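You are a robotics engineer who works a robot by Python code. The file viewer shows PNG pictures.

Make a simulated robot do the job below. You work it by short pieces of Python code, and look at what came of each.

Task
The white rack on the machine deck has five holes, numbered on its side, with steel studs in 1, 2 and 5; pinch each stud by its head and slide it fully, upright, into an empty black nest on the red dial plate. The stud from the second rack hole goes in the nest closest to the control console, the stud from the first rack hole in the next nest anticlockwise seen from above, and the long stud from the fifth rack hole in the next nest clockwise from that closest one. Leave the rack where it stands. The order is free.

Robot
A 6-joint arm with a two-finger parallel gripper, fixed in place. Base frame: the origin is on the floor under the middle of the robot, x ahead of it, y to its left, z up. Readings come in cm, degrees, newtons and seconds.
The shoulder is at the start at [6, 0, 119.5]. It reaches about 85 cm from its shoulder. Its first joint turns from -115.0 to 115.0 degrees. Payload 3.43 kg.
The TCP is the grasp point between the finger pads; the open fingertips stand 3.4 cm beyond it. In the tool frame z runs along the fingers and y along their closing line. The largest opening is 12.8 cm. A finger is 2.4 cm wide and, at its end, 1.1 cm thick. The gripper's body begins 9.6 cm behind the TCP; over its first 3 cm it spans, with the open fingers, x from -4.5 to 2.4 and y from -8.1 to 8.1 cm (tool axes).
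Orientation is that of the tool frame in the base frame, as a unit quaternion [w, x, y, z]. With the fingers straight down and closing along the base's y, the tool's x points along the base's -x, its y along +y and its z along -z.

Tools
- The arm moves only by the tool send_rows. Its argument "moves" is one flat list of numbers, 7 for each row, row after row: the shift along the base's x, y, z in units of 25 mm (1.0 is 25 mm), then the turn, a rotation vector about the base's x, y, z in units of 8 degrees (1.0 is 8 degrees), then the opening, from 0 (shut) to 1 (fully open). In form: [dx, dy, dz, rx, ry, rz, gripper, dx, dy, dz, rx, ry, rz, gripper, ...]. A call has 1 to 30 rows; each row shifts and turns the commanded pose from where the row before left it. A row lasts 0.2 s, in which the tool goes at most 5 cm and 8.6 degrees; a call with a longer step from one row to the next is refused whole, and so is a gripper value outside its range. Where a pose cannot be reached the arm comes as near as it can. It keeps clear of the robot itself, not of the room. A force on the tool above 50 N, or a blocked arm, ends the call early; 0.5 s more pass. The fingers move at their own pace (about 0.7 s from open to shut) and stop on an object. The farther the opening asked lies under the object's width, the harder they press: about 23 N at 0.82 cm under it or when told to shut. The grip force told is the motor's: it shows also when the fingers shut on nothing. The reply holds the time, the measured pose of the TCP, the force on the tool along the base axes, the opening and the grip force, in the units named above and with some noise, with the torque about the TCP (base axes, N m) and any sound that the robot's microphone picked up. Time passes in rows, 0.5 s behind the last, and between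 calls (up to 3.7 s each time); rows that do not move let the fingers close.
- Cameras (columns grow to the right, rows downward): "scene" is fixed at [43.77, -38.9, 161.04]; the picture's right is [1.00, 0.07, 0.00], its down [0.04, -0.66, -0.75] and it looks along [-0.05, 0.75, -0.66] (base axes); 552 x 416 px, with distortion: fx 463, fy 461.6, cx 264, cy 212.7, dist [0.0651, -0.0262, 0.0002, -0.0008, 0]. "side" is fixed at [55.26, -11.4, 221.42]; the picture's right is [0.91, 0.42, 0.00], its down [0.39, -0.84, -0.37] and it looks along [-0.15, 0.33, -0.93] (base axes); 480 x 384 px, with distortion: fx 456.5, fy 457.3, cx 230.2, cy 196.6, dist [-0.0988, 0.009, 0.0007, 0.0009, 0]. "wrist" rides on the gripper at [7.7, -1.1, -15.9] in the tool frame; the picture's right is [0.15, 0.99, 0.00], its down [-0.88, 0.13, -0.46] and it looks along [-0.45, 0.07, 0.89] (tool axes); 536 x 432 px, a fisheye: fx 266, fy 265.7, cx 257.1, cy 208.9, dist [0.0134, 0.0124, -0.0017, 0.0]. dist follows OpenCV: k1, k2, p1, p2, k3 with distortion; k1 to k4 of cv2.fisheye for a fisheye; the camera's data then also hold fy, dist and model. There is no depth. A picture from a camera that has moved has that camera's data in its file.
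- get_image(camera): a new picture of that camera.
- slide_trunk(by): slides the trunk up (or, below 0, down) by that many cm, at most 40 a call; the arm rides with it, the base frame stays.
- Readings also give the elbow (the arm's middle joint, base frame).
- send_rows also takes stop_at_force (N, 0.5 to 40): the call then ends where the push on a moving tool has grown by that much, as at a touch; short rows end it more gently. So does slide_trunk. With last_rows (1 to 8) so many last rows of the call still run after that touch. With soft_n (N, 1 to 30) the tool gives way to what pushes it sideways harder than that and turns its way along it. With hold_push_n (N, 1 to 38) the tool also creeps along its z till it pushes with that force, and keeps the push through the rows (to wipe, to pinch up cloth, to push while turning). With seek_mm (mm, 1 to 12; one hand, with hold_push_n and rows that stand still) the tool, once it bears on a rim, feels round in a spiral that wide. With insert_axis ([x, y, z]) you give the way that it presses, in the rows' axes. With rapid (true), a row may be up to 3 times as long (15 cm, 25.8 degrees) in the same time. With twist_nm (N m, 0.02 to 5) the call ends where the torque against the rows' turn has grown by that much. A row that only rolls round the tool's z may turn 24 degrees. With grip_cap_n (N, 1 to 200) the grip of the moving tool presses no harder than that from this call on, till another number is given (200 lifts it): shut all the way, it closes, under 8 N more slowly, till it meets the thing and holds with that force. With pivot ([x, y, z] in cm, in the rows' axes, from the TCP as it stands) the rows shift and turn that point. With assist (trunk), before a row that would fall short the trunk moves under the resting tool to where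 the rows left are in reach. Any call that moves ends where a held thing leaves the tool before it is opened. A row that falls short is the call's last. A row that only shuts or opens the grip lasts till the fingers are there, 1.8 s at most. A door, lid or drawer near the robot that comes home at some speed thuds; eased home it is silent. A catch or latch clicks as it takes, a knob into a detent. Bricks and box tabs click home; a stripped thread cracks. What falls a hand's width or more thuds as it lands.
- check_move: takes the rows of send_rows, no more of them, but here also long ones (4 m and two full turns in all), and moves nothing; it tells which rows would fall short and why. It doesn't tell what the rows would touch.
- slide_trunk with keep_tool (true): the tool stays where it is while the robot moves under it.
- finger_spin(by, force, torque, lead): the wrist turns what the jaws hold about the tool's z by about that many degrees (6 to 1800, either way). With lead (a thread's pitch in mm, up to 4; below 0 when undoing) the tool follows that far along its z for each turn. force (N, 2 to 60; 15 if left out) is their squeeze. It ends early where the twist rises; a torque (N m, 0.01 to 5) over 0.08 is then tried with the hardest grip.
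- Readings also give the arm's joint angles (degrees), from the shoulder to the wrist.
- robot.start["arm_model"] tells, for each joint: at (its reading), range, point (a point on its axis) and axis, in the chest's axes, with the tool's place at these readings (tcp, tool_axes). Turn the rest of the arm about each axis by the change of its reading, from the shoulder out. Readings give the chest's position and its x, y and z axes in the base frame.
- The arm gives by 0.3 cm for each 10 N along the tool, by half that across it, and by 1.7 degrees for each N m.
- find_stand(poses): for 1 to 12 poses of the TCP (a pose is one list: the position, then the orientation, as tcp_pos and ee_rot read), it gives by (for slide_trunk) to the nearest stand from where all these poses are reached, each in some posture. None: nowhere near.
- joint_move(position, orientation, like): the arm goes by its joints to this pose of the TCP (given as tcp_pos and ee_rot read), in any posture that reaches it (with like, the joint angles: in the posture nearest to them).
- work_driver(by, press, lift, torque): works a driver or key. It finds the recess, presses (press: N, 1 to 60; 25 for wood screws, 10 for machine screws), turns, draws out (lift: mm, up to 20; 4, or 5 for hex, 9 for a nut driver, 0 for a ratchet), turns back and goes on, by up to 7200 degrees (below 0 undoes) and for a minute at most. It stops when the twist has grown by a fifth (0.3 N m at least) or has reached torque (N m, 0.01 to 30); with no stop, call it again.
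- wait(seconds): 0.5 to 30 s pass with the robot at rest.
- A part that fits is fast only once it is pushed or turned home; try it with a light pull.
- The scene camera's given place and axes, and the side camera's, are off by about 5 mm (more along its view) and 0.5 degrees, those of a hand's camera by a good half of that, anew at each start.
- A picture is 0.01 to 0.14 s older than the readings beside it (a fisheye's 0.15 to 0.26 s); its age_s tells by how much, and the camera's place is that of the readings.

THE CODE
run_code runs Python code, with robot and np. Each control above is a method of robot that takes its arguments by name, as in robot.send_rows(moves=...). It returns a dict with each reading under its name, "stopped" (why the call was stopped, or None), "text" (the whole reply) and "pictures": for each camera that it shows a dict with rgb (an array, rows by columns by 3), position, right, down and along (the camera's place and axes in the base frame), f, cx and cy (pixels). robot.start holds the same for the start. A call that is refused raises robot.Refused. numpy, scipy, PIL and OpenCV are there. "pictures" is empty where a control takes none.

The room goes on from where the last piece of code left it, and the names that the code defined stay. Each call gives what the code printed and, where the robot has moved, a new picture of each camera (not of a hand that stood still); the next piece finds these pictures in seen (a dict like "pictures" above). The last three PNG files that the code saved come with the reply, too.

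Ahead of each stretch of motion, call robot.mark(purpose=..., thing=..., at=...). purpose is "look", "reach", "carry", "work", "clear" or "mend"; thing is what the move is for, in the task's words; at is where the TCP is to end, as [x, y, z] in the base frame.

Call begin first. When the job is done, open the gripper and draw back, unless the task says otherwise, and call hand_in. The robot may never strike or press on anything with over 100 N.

Request:
begin()

```text
The code runs in /workdir/runs/start0.
clock: 0.0
tcp_pos: [41.54, 15.57, 116.88]
ee_rot: [0.0, 0.0, 1.0, 0.0]
contact_force: [-0.1, -0.2, 0.0]
ft_torque: [-0.01, 0.0, 0.01]
width: 12.81
grip_force: 0.0
joint angles: [-23.7, 10.5, 0.0, 97.7, 0.0, 71.8, 23.7]
elbow: [13.95, 3.48, 147.76]
trunk travel left (down, up): [-87.5, 11.5]
chest position: [-0.11, -0.03, 119.52]
chest axes: [[1.0, 0.0, 0.0], [0.0, 1.0, 0.0], [0.0, 0.0, 1.0]]
at 0 s; pictures: scene, wrist, side
```

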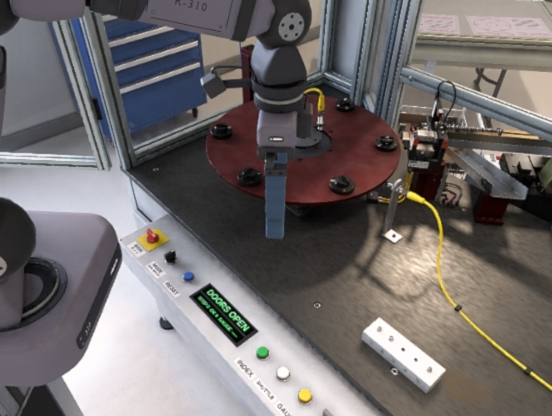

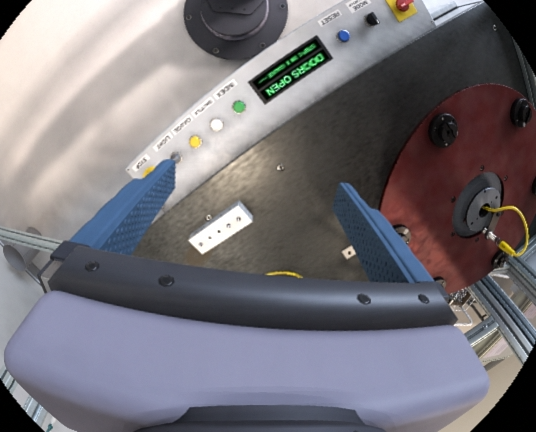

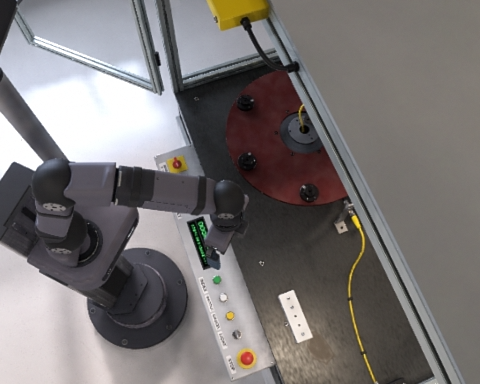

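```python
import cv2, json
from PIL import Image
st=robot.start
print(st.keys())
for k,v in st.items():
    if k not in('pictures','text'): print(k,v)
for c,p in st['pictures'].items():
    print(c,{k:(v if k!='rgb' else v.shape) for k,v in p.items()})
def up(p,box,s,name):
    x0,y0,x1,y1=box
    im=p['rgb'][y0:y1,x0:x1]
    im=cv2.resize(im,None,fx=s,fy=s,interpolation=cv2.INTER_CUBIC)
    Image.fromarray(im).save(name)
P=st['pictures']
up(P['scene'],(340,300,470,410),8,'a.png')
up(P['scene'],(190,80,430,250),5,'b.png')
up(P['side'],(200,60,400,360),4,'c.png')
```

```text
dict_keys(['stopped', 'text', 'clock', 'tcp_pos', 'ee_rot', 'contact_force', 'ft_torque', 'width', 'grip_force', 'joint angles', 'elbow', 'trunk travel left (down, up)', 'chest position', 'chest axes', 'pictures', 'arm_model'])
stopped None
clock 0.0
tcp_pos [41.54, 15.57, 116.88]
ee_rot [0.0, 0.0, 1.0, 0.0]
contact_force [-0.1, -0.2, 0.0]
ft_torque [-0.01, 0.0, 0.01]
width 12.81
grip_force 0.0
joint angles [-23.7, 10.5, 0.0, 97.7, 0.0, 71.8, 23.7]
elbow [13.95, 3.48, 147.76]
trunk travel left (down, up) [-87.5, 11.5]
chest position [-0.11, -0.03, 119.52]
chest axes [[1.0, 0.0, 0.0], [0.0, 1.0, 0.0], [0.0, 0.0, 1.0]]
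arm_model {'at': [-23.72, 10.45, 0.0, 97.72, 0.0, 71.83, 23.72], 'range': [[-112.0, 112.0], [-18.0, 155.0], [0.0, 0.0], [2.0, 147.0], [-164.0, 164.0], [-115.0, 115.0], [-172.0, 172.0]], 'point': [[6.0, 0.0, -10.0], [6.0, 0.0, 0.0], [7.48, 0.65, 8.76], [14.08, 3.55, 28.57], [23.52, 7.7, 28.87], [41.44, 15.57, 22.45], [41.44, 15.57, 15.45]], 'axis': [[0.0, 0.0, -1.0], [-0.4022, 0.9155, 0.0], [0.0, 0.0, 0.0], [-0.4022, 0.9155, 0.0], [0.8699, 0.3822, -0.3118], [-0.4022, 0.9155, 0.0], [0.0001, 0.0, -1.0]], 'slides': [False, False, False, False, False, False, False], 'tcp': [41.44, 15.57, -2.65], 'tool_axes': [[-1.0, 0.0, -0.0001], [0.0, 1.0, 0.0], [0.0001, 0.0, -1.0]]}
scene {'position': array([ 43.77, -38.9 , 161.04]), 'right': array([0.9978, 0.0661, 0.    ]), 'down': array([ 0.0439, -0.6623, -0.748 ]), 'along': array([-0.0495,  0.7463, -0.6637]), 'f': 463.0, 'cx': 264.0, 'cy': 212.7, 'fy': 461.6, 'dist': array([ 0.0651, -0.0262,  0.0002, -0.0008,  0.    ]), 'model': 'radial', 'age_s': 0.048, 'rgb': (416, 552, 3)}
wrist {'position': array([ 33.61,  14.46, 132.77]), 'right': array([-1.462e-01,  9.892e-01, -6.000e-04]), 'down': array([0.8804, 0.1303, 0.456 ]), 'along': array([ 0.4512,  0.0661, -0.89  ]), 'f': 266.0, 'cx': 257.1, 'cy': 208.9, 'fy': 265.7, 'dist': array([ 0.0134,  0.0124, -0.0017,  0.    ]), 'model': 'fisheye', 'age_s': 0.248, 'rgb': (432, 536, 3)}
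side {'position': array([ 55.26, -11.4 , 221.42]), 'right': array([0.9071, 0.4208, 0.    ]), 'down': array([ 0.3917, -0.8443, -0.3656]), 'along': array([-0.1539,  0.3317, -0.9308]), 'f': 456.5, 'cx': 230.2, 'cy': 196.6, 'fy': 457.3, 'dist': array([-0.0988,  0.009 ,  0.0007,  0.0009,  0.    ]), 'model': 'radial', 'age_s': 0.037, 'rgb': (384, 480, 3)}
at 0 s; pictures: a.png, b.png, c.png
```

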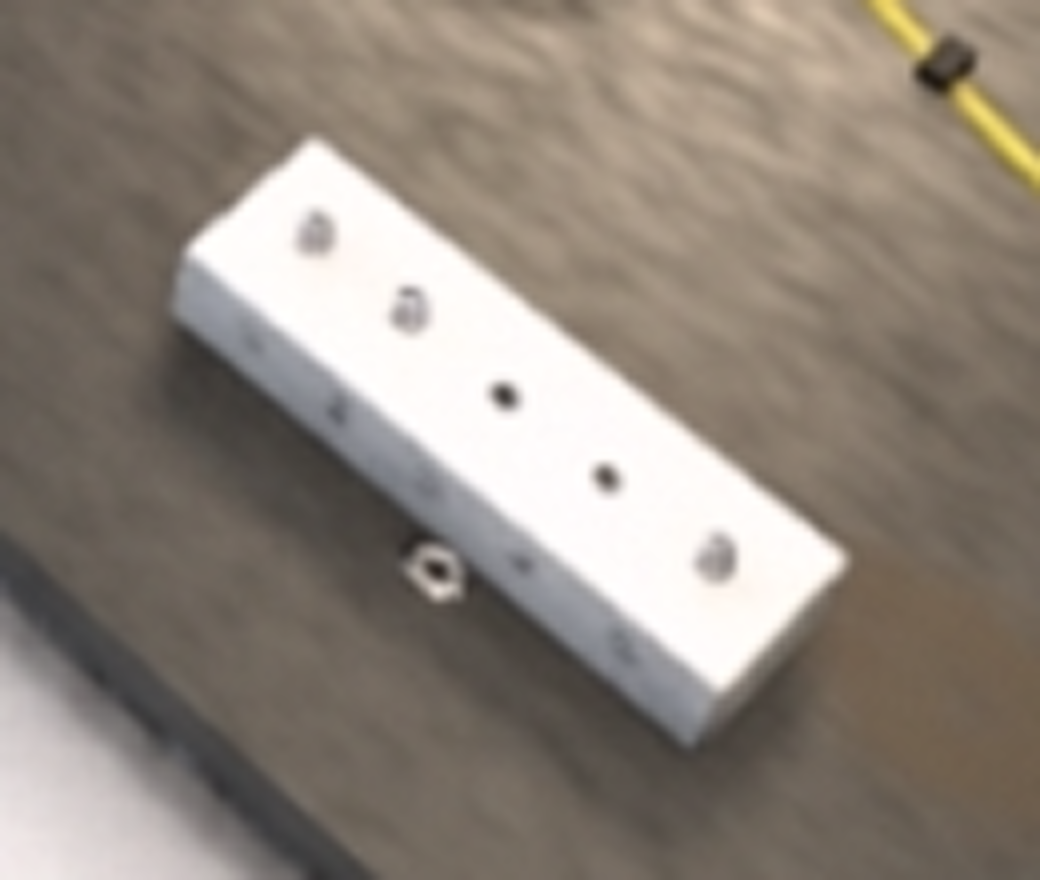

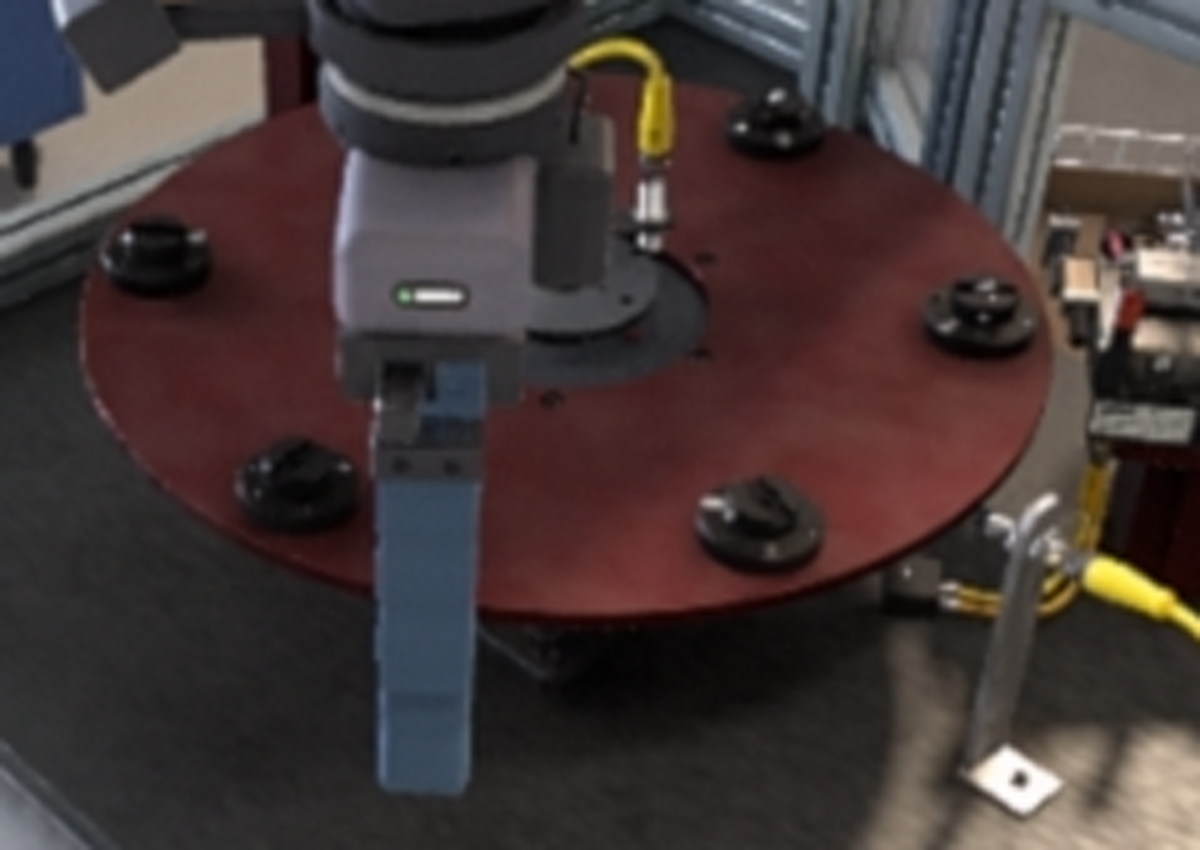

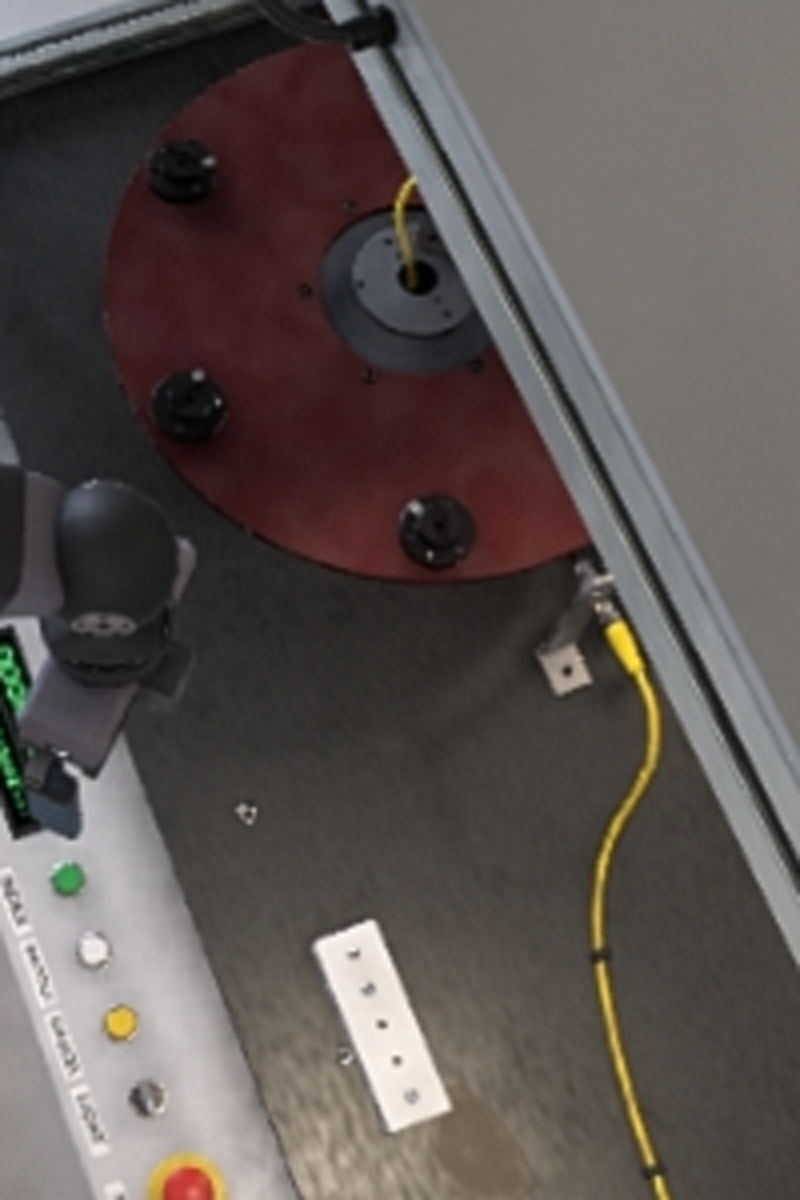

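```python
from scipy.spatial.transform import Rotation as Rot
from scipy.optimize import least_squares
def Kof(p): return np.array([[p['f'],0,p['cx']],[0,p['fy'],p['cy']],[0,0,1.]])
def Rof(p):
    R=np.array([p['right'],p['down'],p['along']],float)
    u,s,vt=np.linalg.svd(R); return u@vt
def ray(p,uv):
    pt=np.array(uv,float).reshape(1,1,2)
    if p['model']=='fisheye': n=cv2.fisheye.undistortPoints(pt,Kof(p),np.array(p['dist'],float))
    else: n=cv2.undistortPoints(pt,Kof(p),np.array(p['dist'],float))
    d=Rof(p).T@np.array([n[0,0,0],n[0,0,1],1.]); return np.array(p['position'],float),d/np.linalg.norm(d)
def proj(p,X):
    X=np.array(X,float).reshape(-1,3)
    c=(X-p['position'])@Rof(p).T
    if p['model']=='fisheye':
        r=np.hypot(c[:,0],c[:,1]); th=np.arctan2(r,c[:,2]); k=p['dist']
        td=th*(1+k[0]*th**2+k[1]*th**4+k[2]*th**6+k[3]*th**8)
        s=td/np.maximum(r,1e-9)
        return np.stack([p['cx']+p['f']*c[:,0]*s,p['cy']+p['fy']*c[:,1]*s],1)
    uv,_=cv2.projectPoints(c,np.zeros(3),np.zeros(3),Kof(p),np.array(p['dist'],float))
    return uv.reshape(-1,2)
def tri(obs):
    A=np.zeros((3,3));b=np.zeros(3);rs=[]
    for p,uv in obs:
        o,d=ray(p,uv);M=np.eye(3)-np.outer(d,d);A+=M;b+=M@o;rs.append((o,d))
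    X=np.linalg.solve(A,b)
    return X,[round(float(np.linalg.norm(np.cross(X-o,d))),2) for o,d in rs]
def onz(p,uv,z):
    o,d=ray(p,uv);return o+d*(z-o[2])/d[2]
def avg(cam,n=8):
    ims=[];ps=[]
    for i in range(n):
        r=robot.get_image(camera=cam);p=r['pictures'][cam];ims.append(p['rgb'].astype(float));ps.append(p)
    p=dict(p)
    for k in('position','right','down','along'): p[k]=np.mean([q[k] for q in ps],0)
    p['f32']=np.mean(ims,0);p['rgb']=np.clip(p['f32']+.5,0,255).astype(np.uint8);return p
def up(p,box,s,name,gam=1.0,marks=None,grid=True):
    x0,y0,x1,y1=box
    im=(p['f32'] if 'f32' in p else p['rgb'].astype(float))[y0:y1,x0:x1]
    im=cv2.resize(im,None,fx=s,fy=s,interpolation=cv2.INTER_CUBIC)
    im=(np.clip(im/255,0,1)**gam*255).astype(np.uint8).copy()
    if grid:
        stp=10 if s>=6 else 20
        for x in range((x0//stp+1)*stp,x1,stp):
            X=int((x-x0+.5)*s);cv2.line(im,(X,0),(X,8),(0,255,255),1);cv2.putText(im,str(x),(X-12,20),0,.4,(0,255,255),1)
        for y in range((y0//stp+1)*stp,y1,stp):
            Y=int((y-y0+.5)*s);cv2.line(im,(0,Y),(8,Y),(0,255,255),1);cv2.putText(im,str(y),(10,Y+4),0,.4,(0,255,255),1)
    if marks is not None:
        for u,v in marks:
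            cv2.circle(im,(int((u-x0+.5)*s),int((v-y0+.5)*s)),2,(255,0,0),-1)
    Image.fromarray(im).save(name)
S0=avg('scene');D0=avg('side');W0=avg('wrist')
print(robot.get_image(camera='side')['text'])
up(W0,(170,185,290,275),9,'a.png')
up(W0,(370,70,536,310),5,'b.png',gam=.6)
up(S0,(200,85,410,215),6,'c.png',gam=.55)
```

```text
taken
at 0 s; pictures: a.png, b.png, c.png
```

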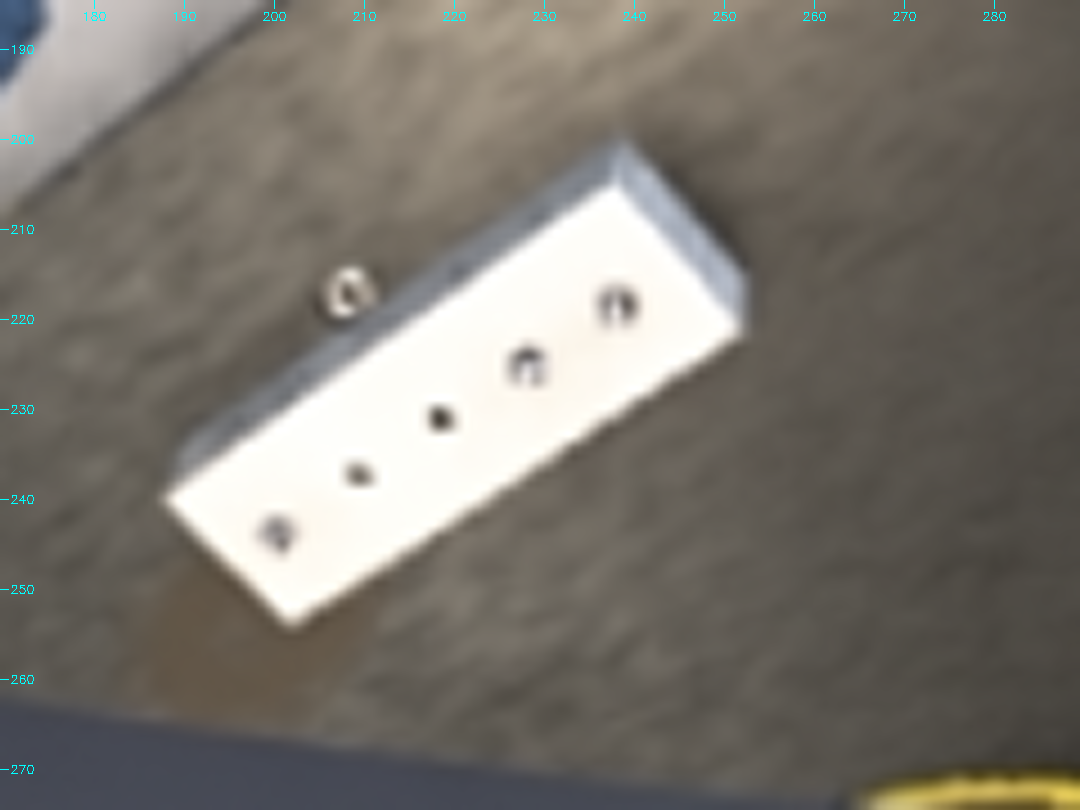

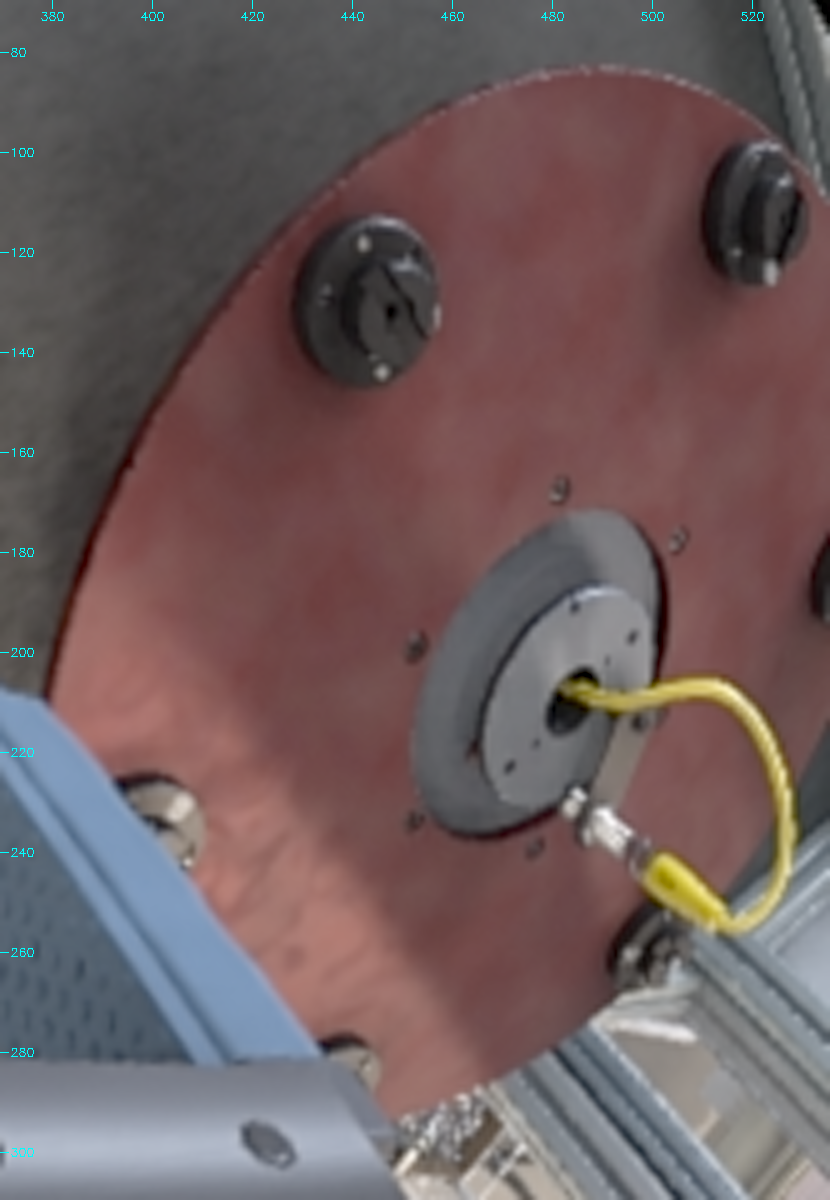

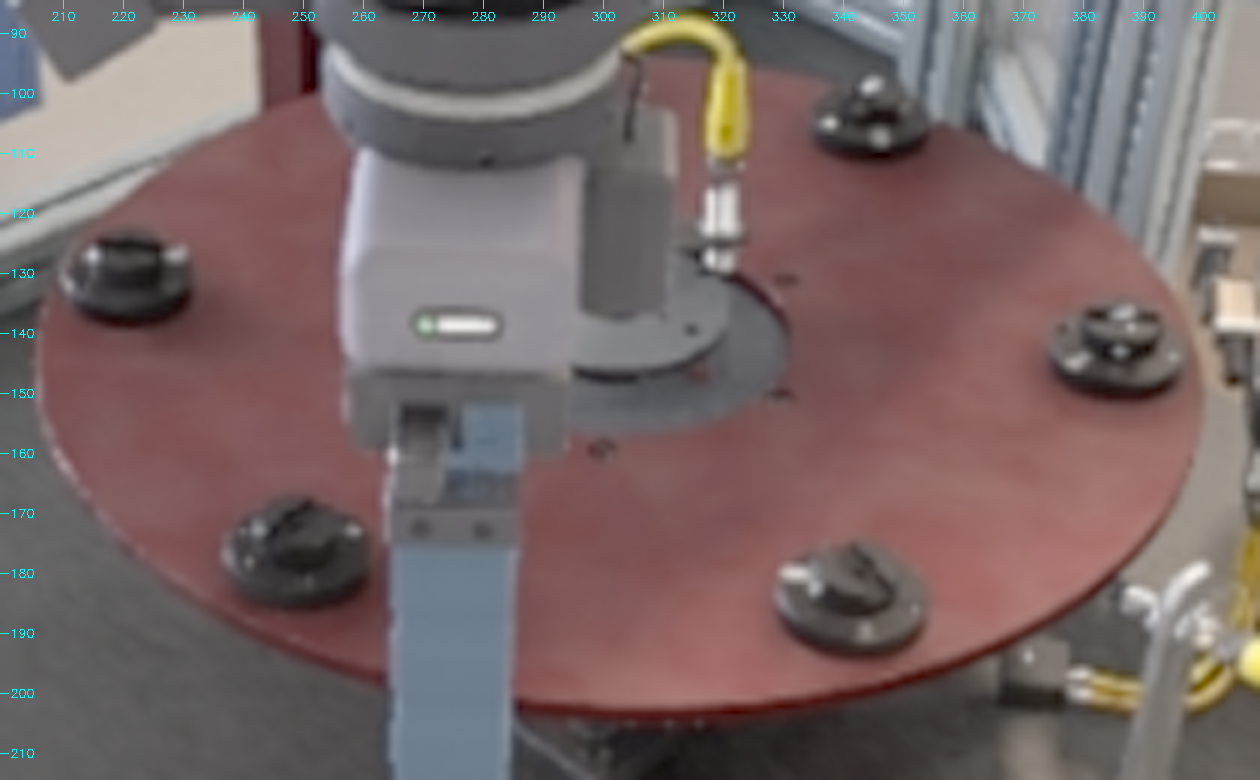

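```python
up(W0,(420,105,470,155),18,'a.png',gam=.5)
up(D0,(225,85,335,210),9,'b.png',gam=.5)
up(D0,(270,280,325,350),14,'c.png')
```

```text
at 0 s; pictures: a.png, b.png, c.png
```

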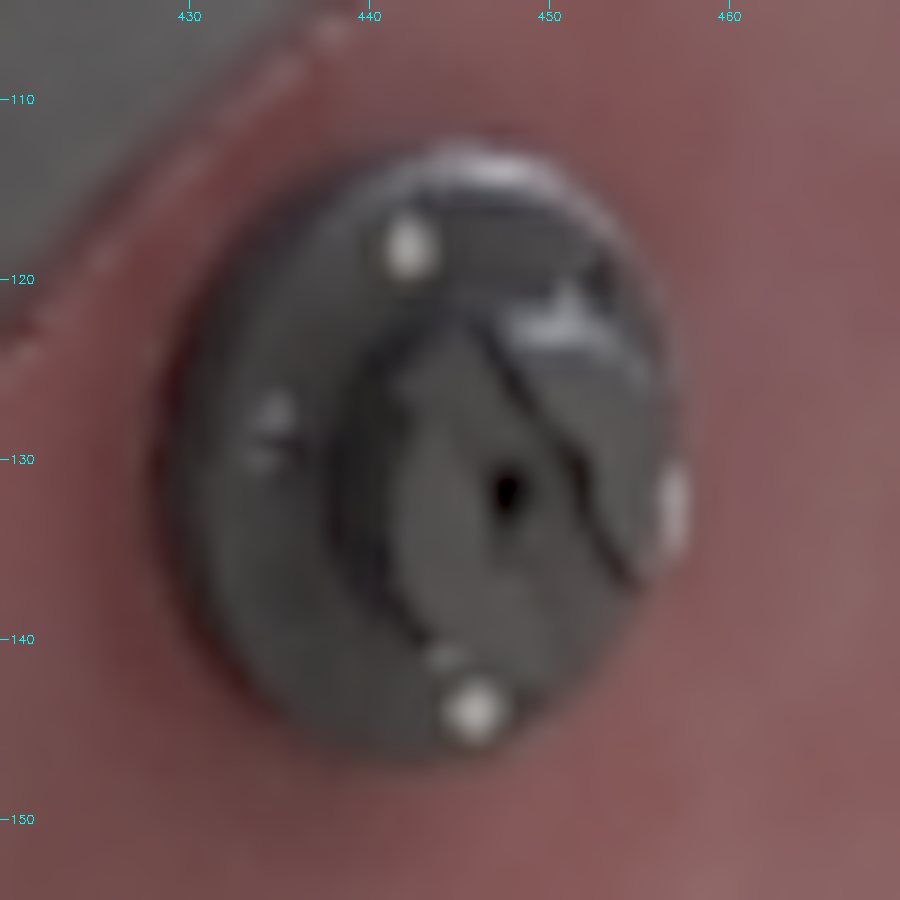

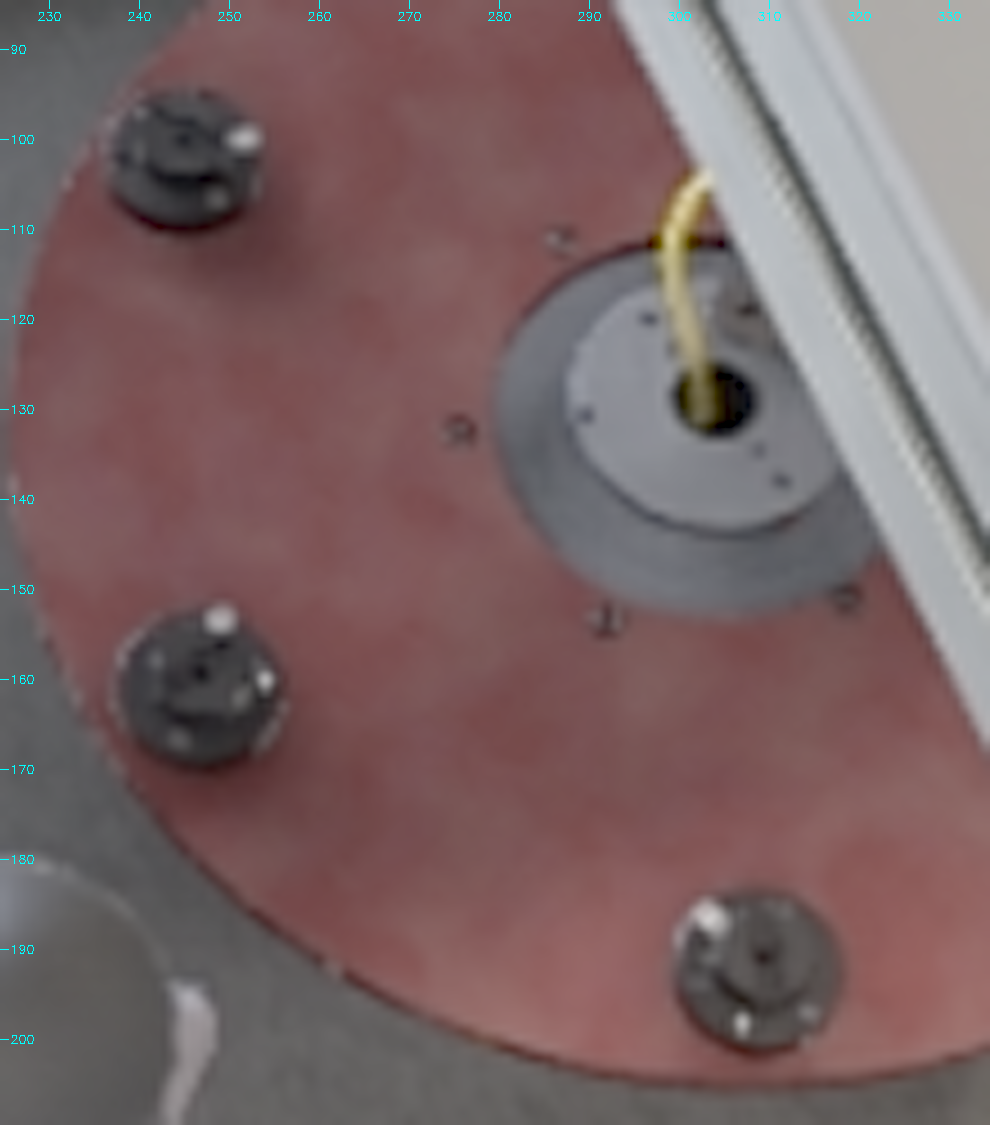

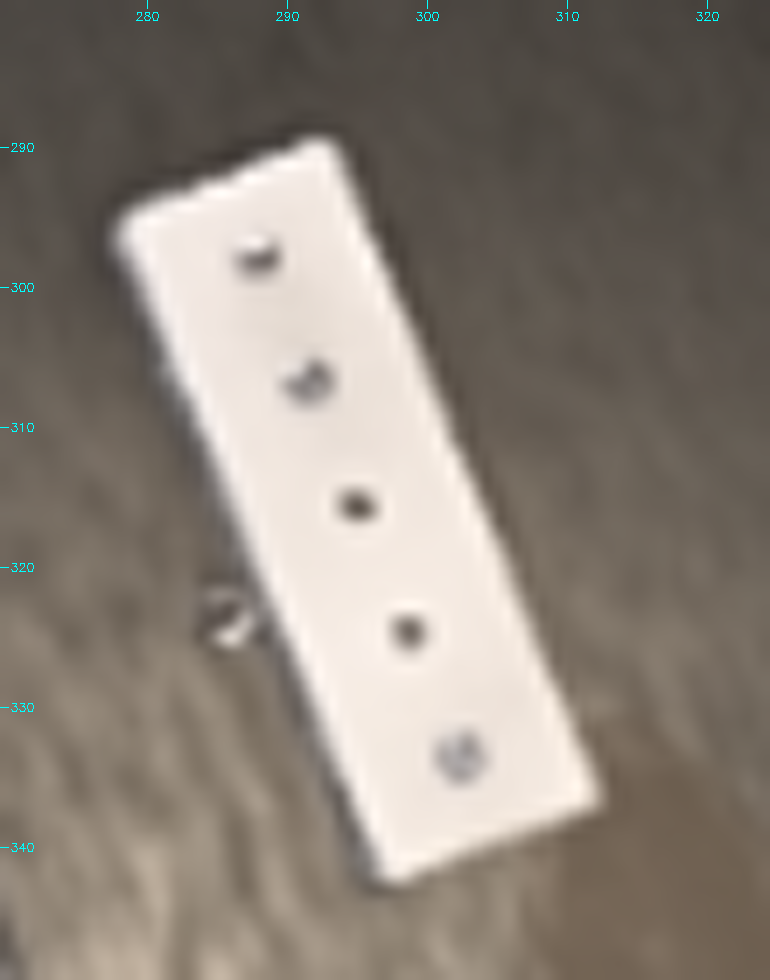

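```python
def sc(X,Y): return (340+X/8-.5,300+Y/8-.5)
def wr(X,Y): return (170+X/9-.5,185+Y/9-.5)
def sd(X,Y): return (270+X/14-.5,280+Y/14-.5)
obs={
'h3':[(S0,sc(504,396)),(W0,wr(440,418)),(D0,sd(356,506))],
'h4':[(S0,sc(606,477)),(W0,wr(359,474)),(D0,sd(408,632))],
's1':[(S0,sc(316,232)),(W0,wr(618,304)),(D0,sd(258,254))],
's2':[(S0,sc(409,309)),(W0,wr(527,366)),(D0,sd(308,381))],
's5':[(S0,sc(716,557)),(W0,wr(277,534)),(D0,sd(461,757))],
'bolt':[(S0,sc(436,571)),(W0,wr(349,293)),(D0,sd(230,620))],
'cA':[(S0,sc(315,137)),(W0,wr(746,331)),(D0,sd(331,134))],
'cB':[(S0,sc(186,252)),(W0,wr(616,186)),(D0,sd(114,220))],
'cC':[(S0,sc(718,692)),(W0,wr(163,498)),(D0,sd(385,888))],
'cD':[(S0,sc(850,558)),(W0,wr(291,631)),(D0,sd(604,804))],
'cBlow':[(S0,sc(172,312)),(W0,wr(622,138))],
'cClow':[(S0,sc(690,747)),(W0,wr(182,446))],
'nM':[(W0,(447.7,131.9)),(D0,(246.8,159.2))],
'nL':[(S0,(221,127)),(D0,(245,100))],
'nR':[(S0,(341.5,179.5)),(D0,(309.3,190.8))],
'green':[(S0,(262.5,352.5)),(W0,(239,106)),(D0,(216.5,280))],
'blue':[(S0,(188,276)),(W0,(344,35.5))],
'estop':[(D0,(247,358)),(W0,(150,172))],
'sw':[(S0,(151,236)),(D0,(177,163)),(W0,(403,4))],
'bolt2':[(S0,(317.5,305)),(W0,(280.5,168)),(D0,(261.3,263))],
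}
for k,o in obs.items():
    X,r=tri(o);print(k,X.round(2),r)
```

```text
h3 [65.83 11.02 83.68] [0.63, 0.8, 0.42]
h4 [67.82  9.09 83.65] [0.63, 0.79, 0.39]
s1 [61.9  15.01 83.94] [0.69, 0.86, 0.42]
s2 [63.88 13.01 83.95] [0.65, 0.81, 0.38]
s5 [69.79  7.12 83.93] [0.64, 0.78, 0.41]
bolt [64.42  8.18 80.69] [0.6, 0.82, 0.39]
cA [62.38 18.13 83.5 ] [0.65, 0.82, 0.43]
cB [58.85 14.51 83.64] [0.61, 0.7, 0.37]
cC [69.33  4.06 83.66] [0.57, 0.74, 0.38]
cD [72.92  7.51 83.68] [0.57, 0.69, 0.4]
cBlow [58.86 14.27 81.16] [0.65, 0.65]
cClow [69.24  3.82 81.34] [0.62, 0.62]
nM [33.74 47.29 94.27] [0.07, 0.07]
nL [25.57 64.31 98.26] [0.26, 0.26]
nR [55.28 43.71 98.48] [0.2, 0.2]
green [39.49 11.88 78.38] [0.62, 0.76, 0.31]
blue [21.42 29.39 80.02] [0.48, 0.48]
estop [56.81 -6.19 77.78] [1.49, 1.49]
sw [ 9.94 41.92 79.53] [0.23, 0.74, 0.92]
bolt2 [50.42 22.13 81.02] [0.67, 0.71, 0.38]
at 0 s; pictures: none, as the robot has not moved
```

```python
def Rq(q): return Rot.from_quat([q[1],q[2],q[3],q[0]]).as_matrix()
def toolpts(pos,R,pts): return np.array(pos)+np.array(pts)@R.T
R0=Rq(st['ee_rot']);T0=np.array(st['tcp_pos'])
print('cam in tool',R0.T@(W0['position']-T0), (Rof(W0)@R0).round(4))
pts=[[x,s*y,3.4] for s in(-1,1) for x in(-1.2,1.2) for y in(6.4,7.5)]
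m=proj(W0,toolpts(T0,R0,pts));print(m.round(1))
up(W0,(120,140,200,220),12,'a.png',marks=m)
up(W0,(315,165,395,245),12,'b.png',marks=m)
up(S0,(250,160,300,250),12,'c.png',marks=proj(S0,toolpts(T0,R0,pts)))
r=robot.get_image(camera='wrist');print(r.keys())
```

```text
cam in tool [  7.93  -1.11 -15.89] [[ 1.462e-01  9.893e-01  6.000e-04]
 [-8.804e-01  1.303e-01 -4.560e-01]
 [-4.512e-01  6.610e-02  8.900e-01]]
[[176.4 191.1]
 [163.7 189.5]
 [177.2 163.1]
 [163.9 161.6]
 [329.9 211.5]
 [341.8 213.2]
 [337.4 185.4]
 [349.8 187.4]]
dict_keys(['stopped', 'text', 'taken', 'pictures'])
at 0 s; pictures: a.png, b.png, c.png
```

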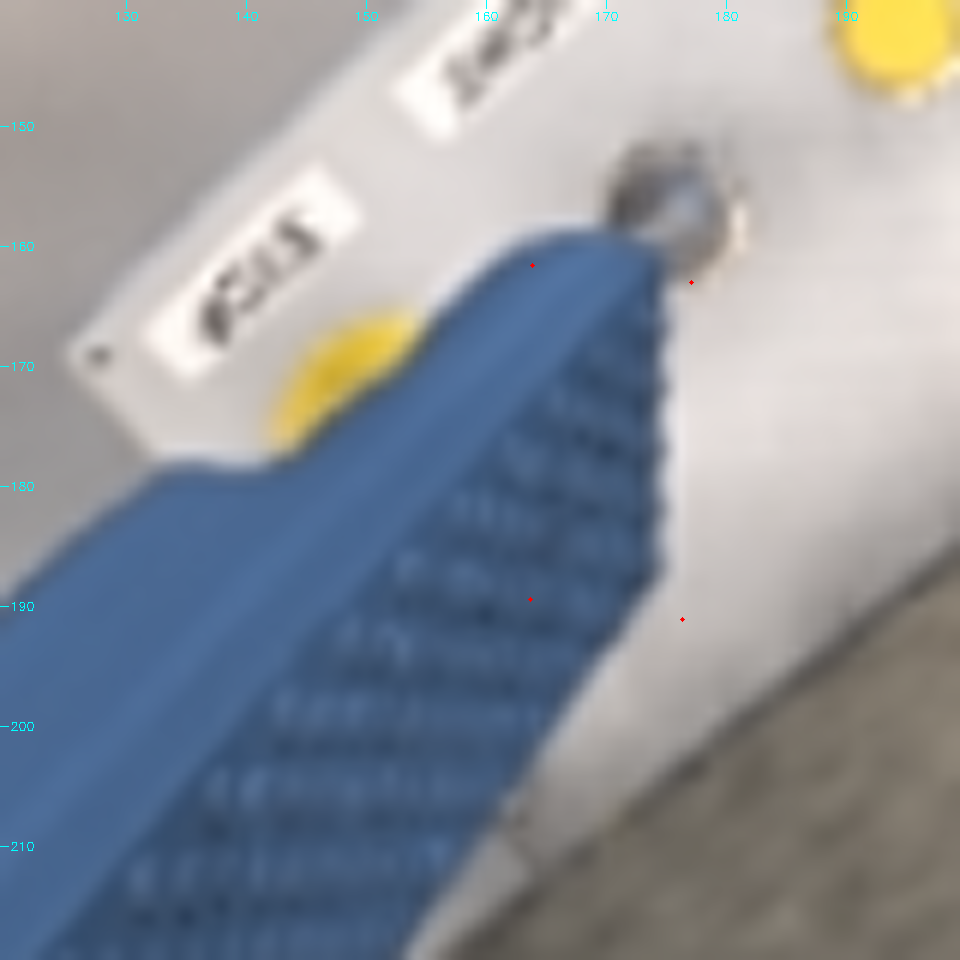

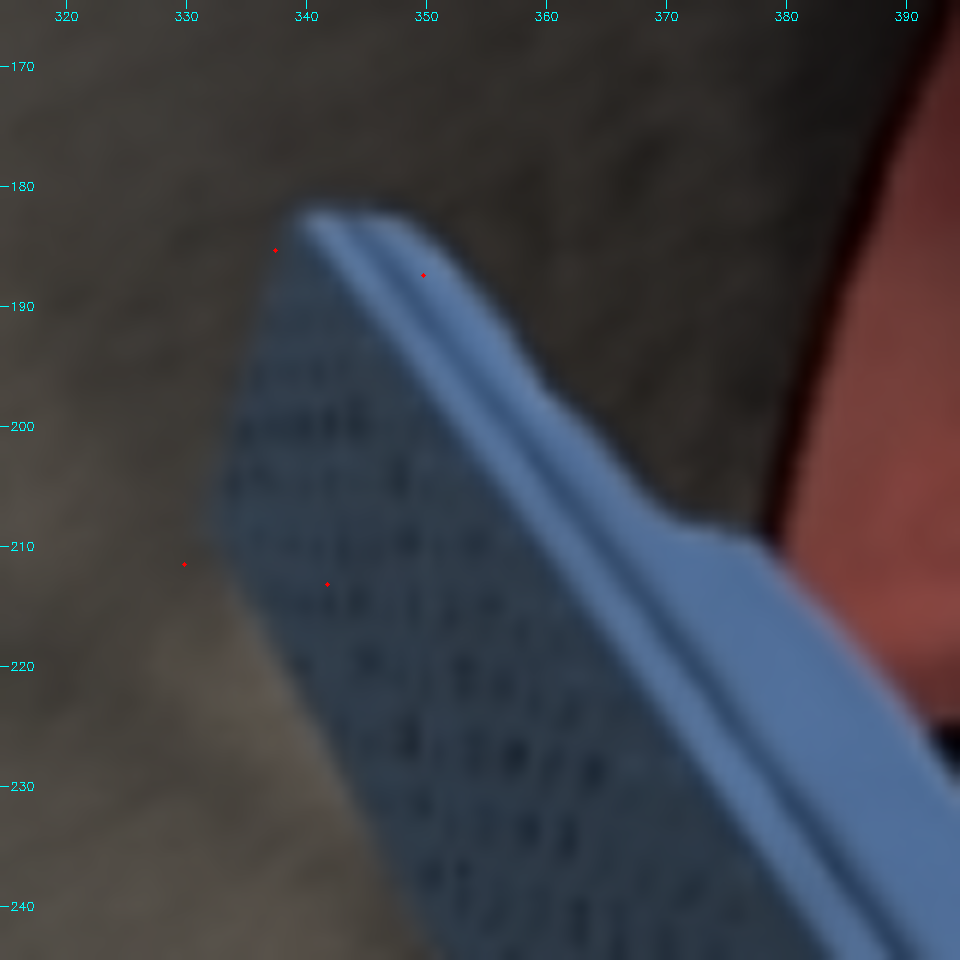

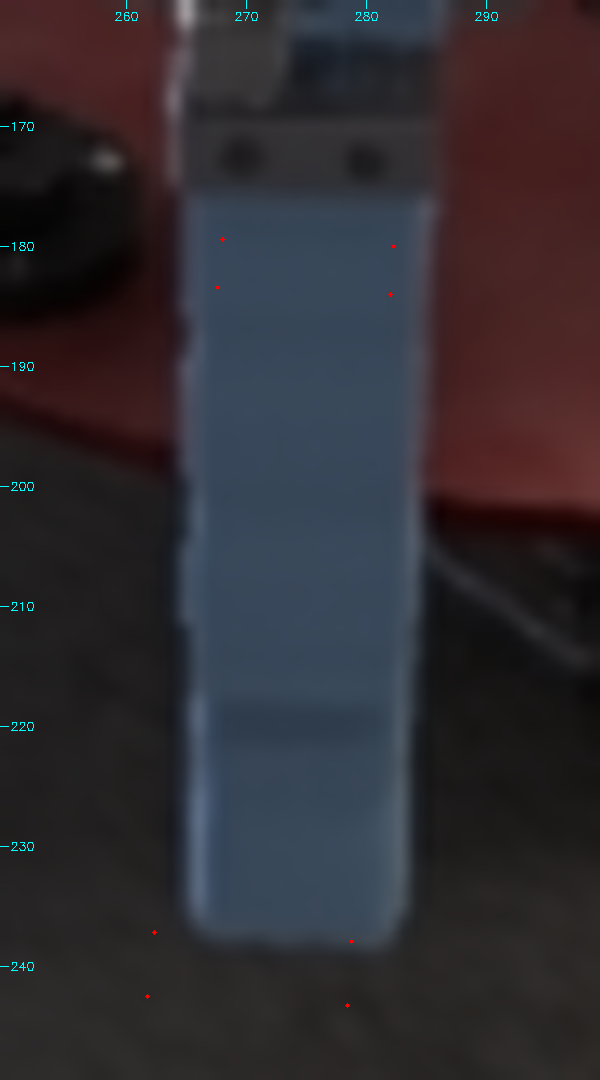

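```python
def Rtool(az,lean):
    # fingers lean outward toward azimuth az by 'lean' degrees, closing line level
    return Rot.from_euler('z',az,degrees=True).as_matrix()@Rot.from_euler('y',-lean,degrees=True).as_matrix()@np.diag([-1.,1,-1])
def quat(R):
    q=Rot.from_matrix(R).as_quat();return [float(q[3]),float(q[0]),float(q[1]),float(q[2])]
print(Rtool(0,20).round(2))
tg={'s1':(61.9,15,84),'s2':(63.9,13,84),'s5':(69.8,7.1,84),'M':(33.7,47.3,96),'R':(55.3,43.7,96),'L':(25.6,64.3,96)}
for k,X in tg.items():
    az=np.degrees(np.arctan2(X[1],X[0]-6))
    out=[]
    for lean in(0,5,10,15,20,25):
        R=Rtool(az,lean);ps=[]
        for h in(0,5):
            T=np.array(X)+[0,0,h]-R@np.array([0.6,0,3.4]);ps.append(list(map(float,T))+quat(R))
        r=robot.find_stand(poses=ps);out.append((lean,r.get('by',r['text'])))
    print(k,round(az),out)
print(r)
```

```text
[[-0.94  0.    0.34]
 [ 0.    1.    0.  ]
 [-0.34  0.   -0.94]]
s1 15 [(0, None), (5, 0.0), (10, 0.0), (15, 0.0), (20, 0.0), (25, 0.0)]
s2 13 [(0, None), (5, None), (10, 0.0), (15, 0.0), (20, 0.0), (25, 0.0)]
s5 6 [(0, None), (5, None), (10, None), (15, None), (20, 0.0), (25, -10.0)]
M 60 [(0, 10.0), (5, 10.0), (10, 10.0), (15, 0.0), (20, 0.0), (25, 0.0)]
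R 42 [(0, None), (5, None), (10, None), (15, None), (20, 0.0), (25, 0.0)]
L 73 [(0, None), (5, None), (10, None), (15, None), (20, None), (25, 0.0)]
{'stopped': None, 'text': 'by: 0.0', 'by': 0.0, 'pictures': {}}
at 0 s; pictures: scene, wrist, side
```

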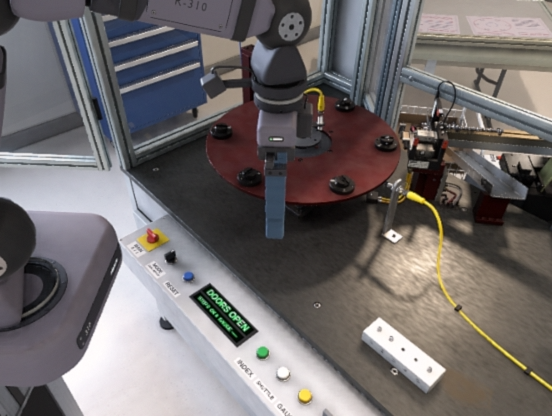

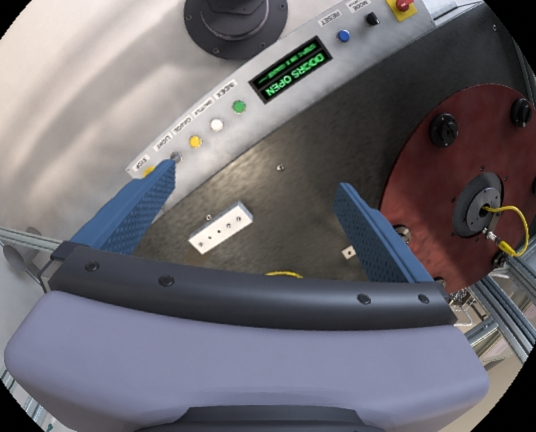

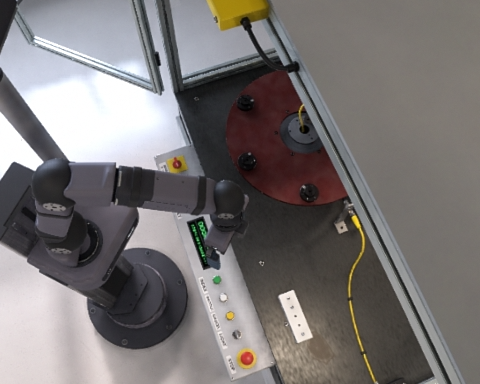

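```python
am=st['arm_model']
def FK(q,chest=np.array([-0.11,-0.03,119.52])):
    R=np.eye(3);t=np.zeros(3);pts=[]
    for i in range(7):
        a=np.array(am['axis'][i],float);p=np.array(am['point'][i],float)
        pts.append(R@p+t+chest)
        if np.linalg.norm(a)<.5: continue
        Ri=Rot.from_rotvec(a/np.linalg.norm(a)*np.radians(q[i]-am['at'][i])).as_matrix()
        t=R@(p-Ri@p)+t;R=R@Ri
    return R@np.array(am['tcp'])+t+chest,R@np.array(am['tool_axes']).T,pts
def IK(T,R,q0=None,chest=np.array([-0.11,-0.03,119.52])):
    idx=[0,1,3,4,5,6];q0=np.array(am['at'] if q0 is None else q0,float)
    def f(x):
        q=q0.copy();q[idx]=x;t,r,_=FK(q,chest);return np.r_[t-T,30*Rot.from_matrix(r@R.T).as_rotvec()]
    lo=np.array(am['range'])[idx,0];hi=np.array(am['range'])[idx,1]
    s=least_squares(f,q0[idx],bounds=(lo,hi));q=q0.copy();q[idx]=s.x;return q,np.linalg.norm(s.fun)
def rows_lin(T0,R0,T1,R1,g,n):
    d=(np.array(T1)-T0)/n/2.5;rv=Rot.from_matrix(R1@R0.T).as_rotvec(degrees=True)/n/8
    return [float(v) for i in range(n) for v in list(d)+list(rv)+[g]]
for k,X in tg.items():
    az=np.degrees(np.arctan2(X[1],X[0]-6))
    for lean in(0,5,10,15,20,25):
        R=Rtool(az,lean);T=np.array(X)-R@np.array([0.6,0,3.4])
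        q,e=IK(T,R)
        r=robot.check_move(moves=rows_lin(T0,R0,T,R,1,12))
        print(k,lean,q.round(0),round(e,2),r['text'][:200].replace('\n',' | '))
```

```text
s1 0 [-15.  78.   0.  38.   0.  64.   0.] 0.0 every row is in reach
s1 5 [-15.  70.   0.  54.   0.  51.   0.] 0.0 every row is in reach
s1 10 [-15.  64.   0.  66.   0.  40.  -0.] 0.0 every row is in reach
s1 15 [-15.  61.   0.  75.   0.  29.  -0.] 0.0 every row is in reach
s1 20 [-15.  58.   0.  83.   0.  19.  -0.] 0.0 every row is in reach
s1 25 [-15.  56.   0.  90.   0.   9.  -0.] 0.0 every row is in reach
s2 0 [-13.  90.   0.  13.   0.  77.   0.] 0.05 every row is in reach
s2 5 [-13.  74.   0.  46.   0.  55.   0.] 0.0 every row is in reach
s2 10 [-13.  68.   0.  59.   0.  43.   0.] 0.0 every row is in reach
s2 15 [-13.  63.   0.  70.   0.  32.   0.] 0.0 every row is in reach
s2 20 [-13.  60.   0.  78.   0.  22.   0.] 0.0 every row is in reach
s2 25 [-13.  58.   0.  85.   0.  12.   0.] 0.0 every row is in reach
s5 0 [-6. 90.  0. 13.  0. 72.  0.] 3.76 would fall short: row 11, 12 (row 11: the arm is stretched; short by 2.8 cm and 0.0 degrees; no clear posture reaches the last pose from here; it does with the tool turned by [3.0, -30.0, 0.0] degrees
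s5 5 [-6. 90.  0. 13.  0. 69.  0.] 1.87 would fall short: row 12 (row 12: the arm is stretched; short by 3.0 cm and 0.0 degrees; no clear posture reaches the last pose from here; it does with the tool turned by [23.0, -19.0, 2.0] degrees ab
s5 10 [-6. 89.  0. 15. -0. 66.  0.] 0.0 every row is in reach
s5 15 [-6. 75.  0. 45. -0. 45.  0.] 0.0 every row is in reach
s5 20 [-6. 69.  0. 58. -0. 32.  0.] 0.0 every row is in reach
s5 25 [-6. 66.  0. 68. -0. 21.  0.] 0.0 every row is in reach
M 0 [-60.  55.   0.  59.   0.  66.  -0.] 0.0 every row is in reach
M 5 [-60.  49.   0.  70.   0.  56.  -0.] 0.0 every row is in reach
M 10 [-60.  45.   0.  79.   0.  46.  -0.] 0.0 every row is in reach
M 15 [-60.  41.   0.  87.   0.  37.  -0.] 0.0 every row is in reach
M 20 [-60.  38.   0.  95.   0.  28.  -0.] 0.0 every row is in reach
M 25 [-60.  35.   0. 101.   0.  18.  -0.] 0.0 every row is in reach
R 0 [-42.  79.   0.  13.   0.  82.  -0.] 4.88 would fall short: row 10, 11, 12 (row 10: the arm is stretched; short by 2.1 cm and 2.0 degrees; no clear posture reaches the last pose from here; it does with the tool turned by [20.0, -22.0, 0.0] de
R 5 [-42.  79.   0.  13.   0.  79.  -0.] 2.98 would fall short: row 11, 12 (row 11: the arm is stretched; short by 2.1 cm and 2.0 degrees; no clear posture reaches the last pose from here; it does with the tool turned by [30.0, -2.0, 2.0] degrees
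R 10 [-42.  79.   0.  13.   0.  76.  -0.] 1.07 would fall short: row 12 (row 12: the arm is stretched; short by 1.7 cm and 2.0 degrees; no clear posture reaches the last pose from here; it does with the tool turned by [10.0, -11.0, 0.0] degrees ab
R 15 [-42.  68.   0.  35.   0.  62.  -0.] 0.0 every row is in reach
R 20 [-42.  60.   0.  53.   0.  48.  -0.] 0.0 every row is in reach
R 25 [-42.  55.   0.  64.   0.  36.  -0.] 0.0 every row is in reach
L 0 [-73.  79.   0.  13.   0.  80.  -0.] 5.88 would fall short: row 10, 11, 12 (row 10: the arm is stretched; short by 1.3 cm and 2.0 degrees; no clear posture reaches the last pose from here; it does with the tool turned by [29.0, -9.0, 0.0] deg
L 5 [-73.  79.   0.  13.   0.  78.  -0.] 3.97 would fall short: row 11, 12 (row 11: the arm is stretched; short by 2.5 cm and 3.0 degrees; no clear posture reaches the last pose from here; it does with the tool turned by [29.0, -9.0, 0.0] degrees
L 10 [-73.  79.   0.  13.   0.  75.  -0.] 2.07 would fall short: row 12 (row 12: the arm is stretched; short by 3.5 cm and 5.0 degrees; no clear posture reaches the last pose from here; it does with the tool turned by [26.0, 14.0, 4.0] degrees abo
L 15 [-73.  79.   0.  13.   0.  72.  -0.] 0.17 every row is in reach
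L 20 [-73.  64.   0.  44.   0.  51.  -0.] 0.0 every row is in reach
L 25 [-73.  58.   0.  58.   0.  39.  -0.] 0.0 every row is in reach
at 0 s; pictures: scene, wrist, side
```

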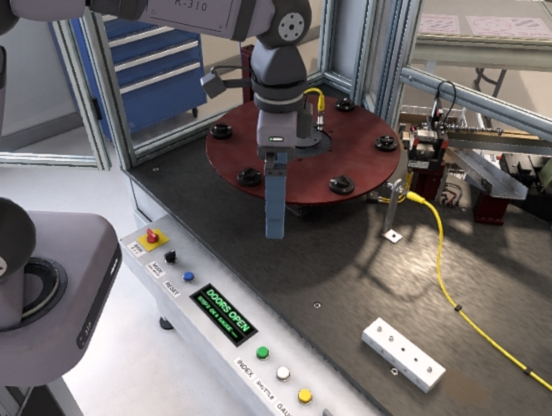

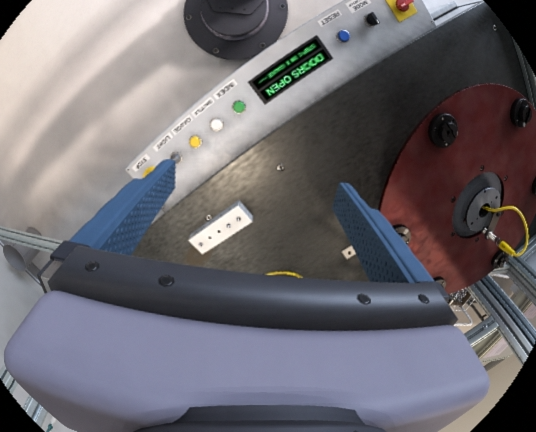

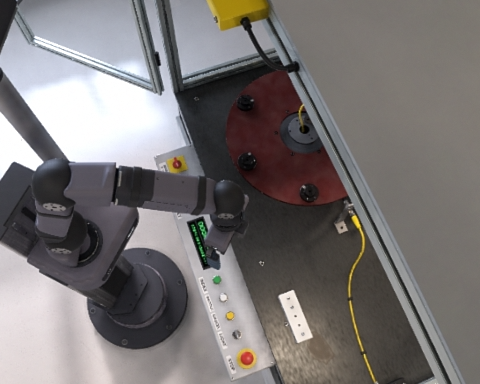

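```python
from scipy.spatial.transform import Slerp
state={'T':T0.copy(),'R':R0.copy(),'g':1.0}
def upd(r):
    state['T']=np.array(r['tcp_pos'],float);state['R']=Rq(r['ee_rot']);state['r']=r
    print({k:r.get(k) for k in('stopped','clock','tcp_pos','ee_rot','contact_force','ft_torque','width','grip_force','joint angles','chest position')})
    return r
def ease(n):
    s=np.linspace(0,1,n+1);return 0.35*s+0.65*(3*s**2-2*s**3)
def mkrows(Ts,Rs,gs):
    rows=[]
    for i in range(1,len(Ts)):
        rows+=list((Ts[i]-Ts[i-1])/2.5)+list(Rot.from_matrix(Rs[i]@Rs[i-1].T).as_rotvec(degrees=True)/8)+[gs[i]]
    return [float(v) for v in rows]
def plan(T1,R1,g1,n,Ta=None,Ra=None):
    Ta=state['T'] if Ta is None else Ta;Ra=state['R'] if Ra is None else Ra
    s=ease(n);sl=Slerp([0,1],Rot.from_matrix([Ra,R1]))
    return mkrows([Ta+(np.array(T1)-Ta)*u for u in s],[sl(min(u,1)).as_matrix() for u in s],[state['g']+(g1-state['g'])*u for u in s])
def go(T1,R1,g1,n,**kw):
    rows=plan(T1,R1,g1,n);r=robot.send_rows(moves=rows,**kw);state['g']=g1;return upd(r)
views=[]
def shot(name,n=8):
    p=avg('wrist',n);p['name']=name;p['T']=state['T'].copy();p['R']=state['R'].copy();p['width']=state['r']['width'] if 'r' in state else 12.81
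    print(name,'cam in tool',(p['R'].T@(p['position']-p['T'])).round(2));views.append(p);return p
W0.update(name='W0',T=T0,R=R0,width=12.81);views.append(W0)
Rg=Rtool(-12,8)
s2=np.array([63.9,13.0,83.8])
Tg=s2-Rg@np.array([0.4,0,3.4])
robot.mark(purpose='reach',thing='stud in the second rack hole',at=[float(v) for v in Tg])
T1=Tg+np.array([-4.5,0.6,12])
print(robot.check_move(moves=plan(T1,Rg,.22,9))['text'])
go(T1,Rg,.22,9)
print('target',T1,quat(Rg))
W1=shot('W1')
up(W1,(150,60,370,260),5,'a.png')
```

```text
every row is in reach
{'stopped': None, 'clock': 2.3, 'tcp_pos': [59.02, 13.42, 99.36], 'ee_rot': [0.068, 0.102, 0.992, -0.007], 'contact_force': [-0.5, 0.1, -1.0], 'ft_torque': [0.04, 0.0, -0.02], 'width': 2.85, 'grip_force': 0.1, 'joint angles': [-15.9, 47.2, 0.0, 74.6, -4.8, 51.3, 30.4], 'chest position': [-0.12, -0.03, 119.52]}
target [59.3246031  13.61602611 99.22258067] [0.06937434048221469, 0.10427383718471565, 0.992099290015652, -0.0072915370034438345]
W1 cam in tool [  7.7   -1.   -15.92]
at 2 s; pictures: scene, wrist, side, a.png
```

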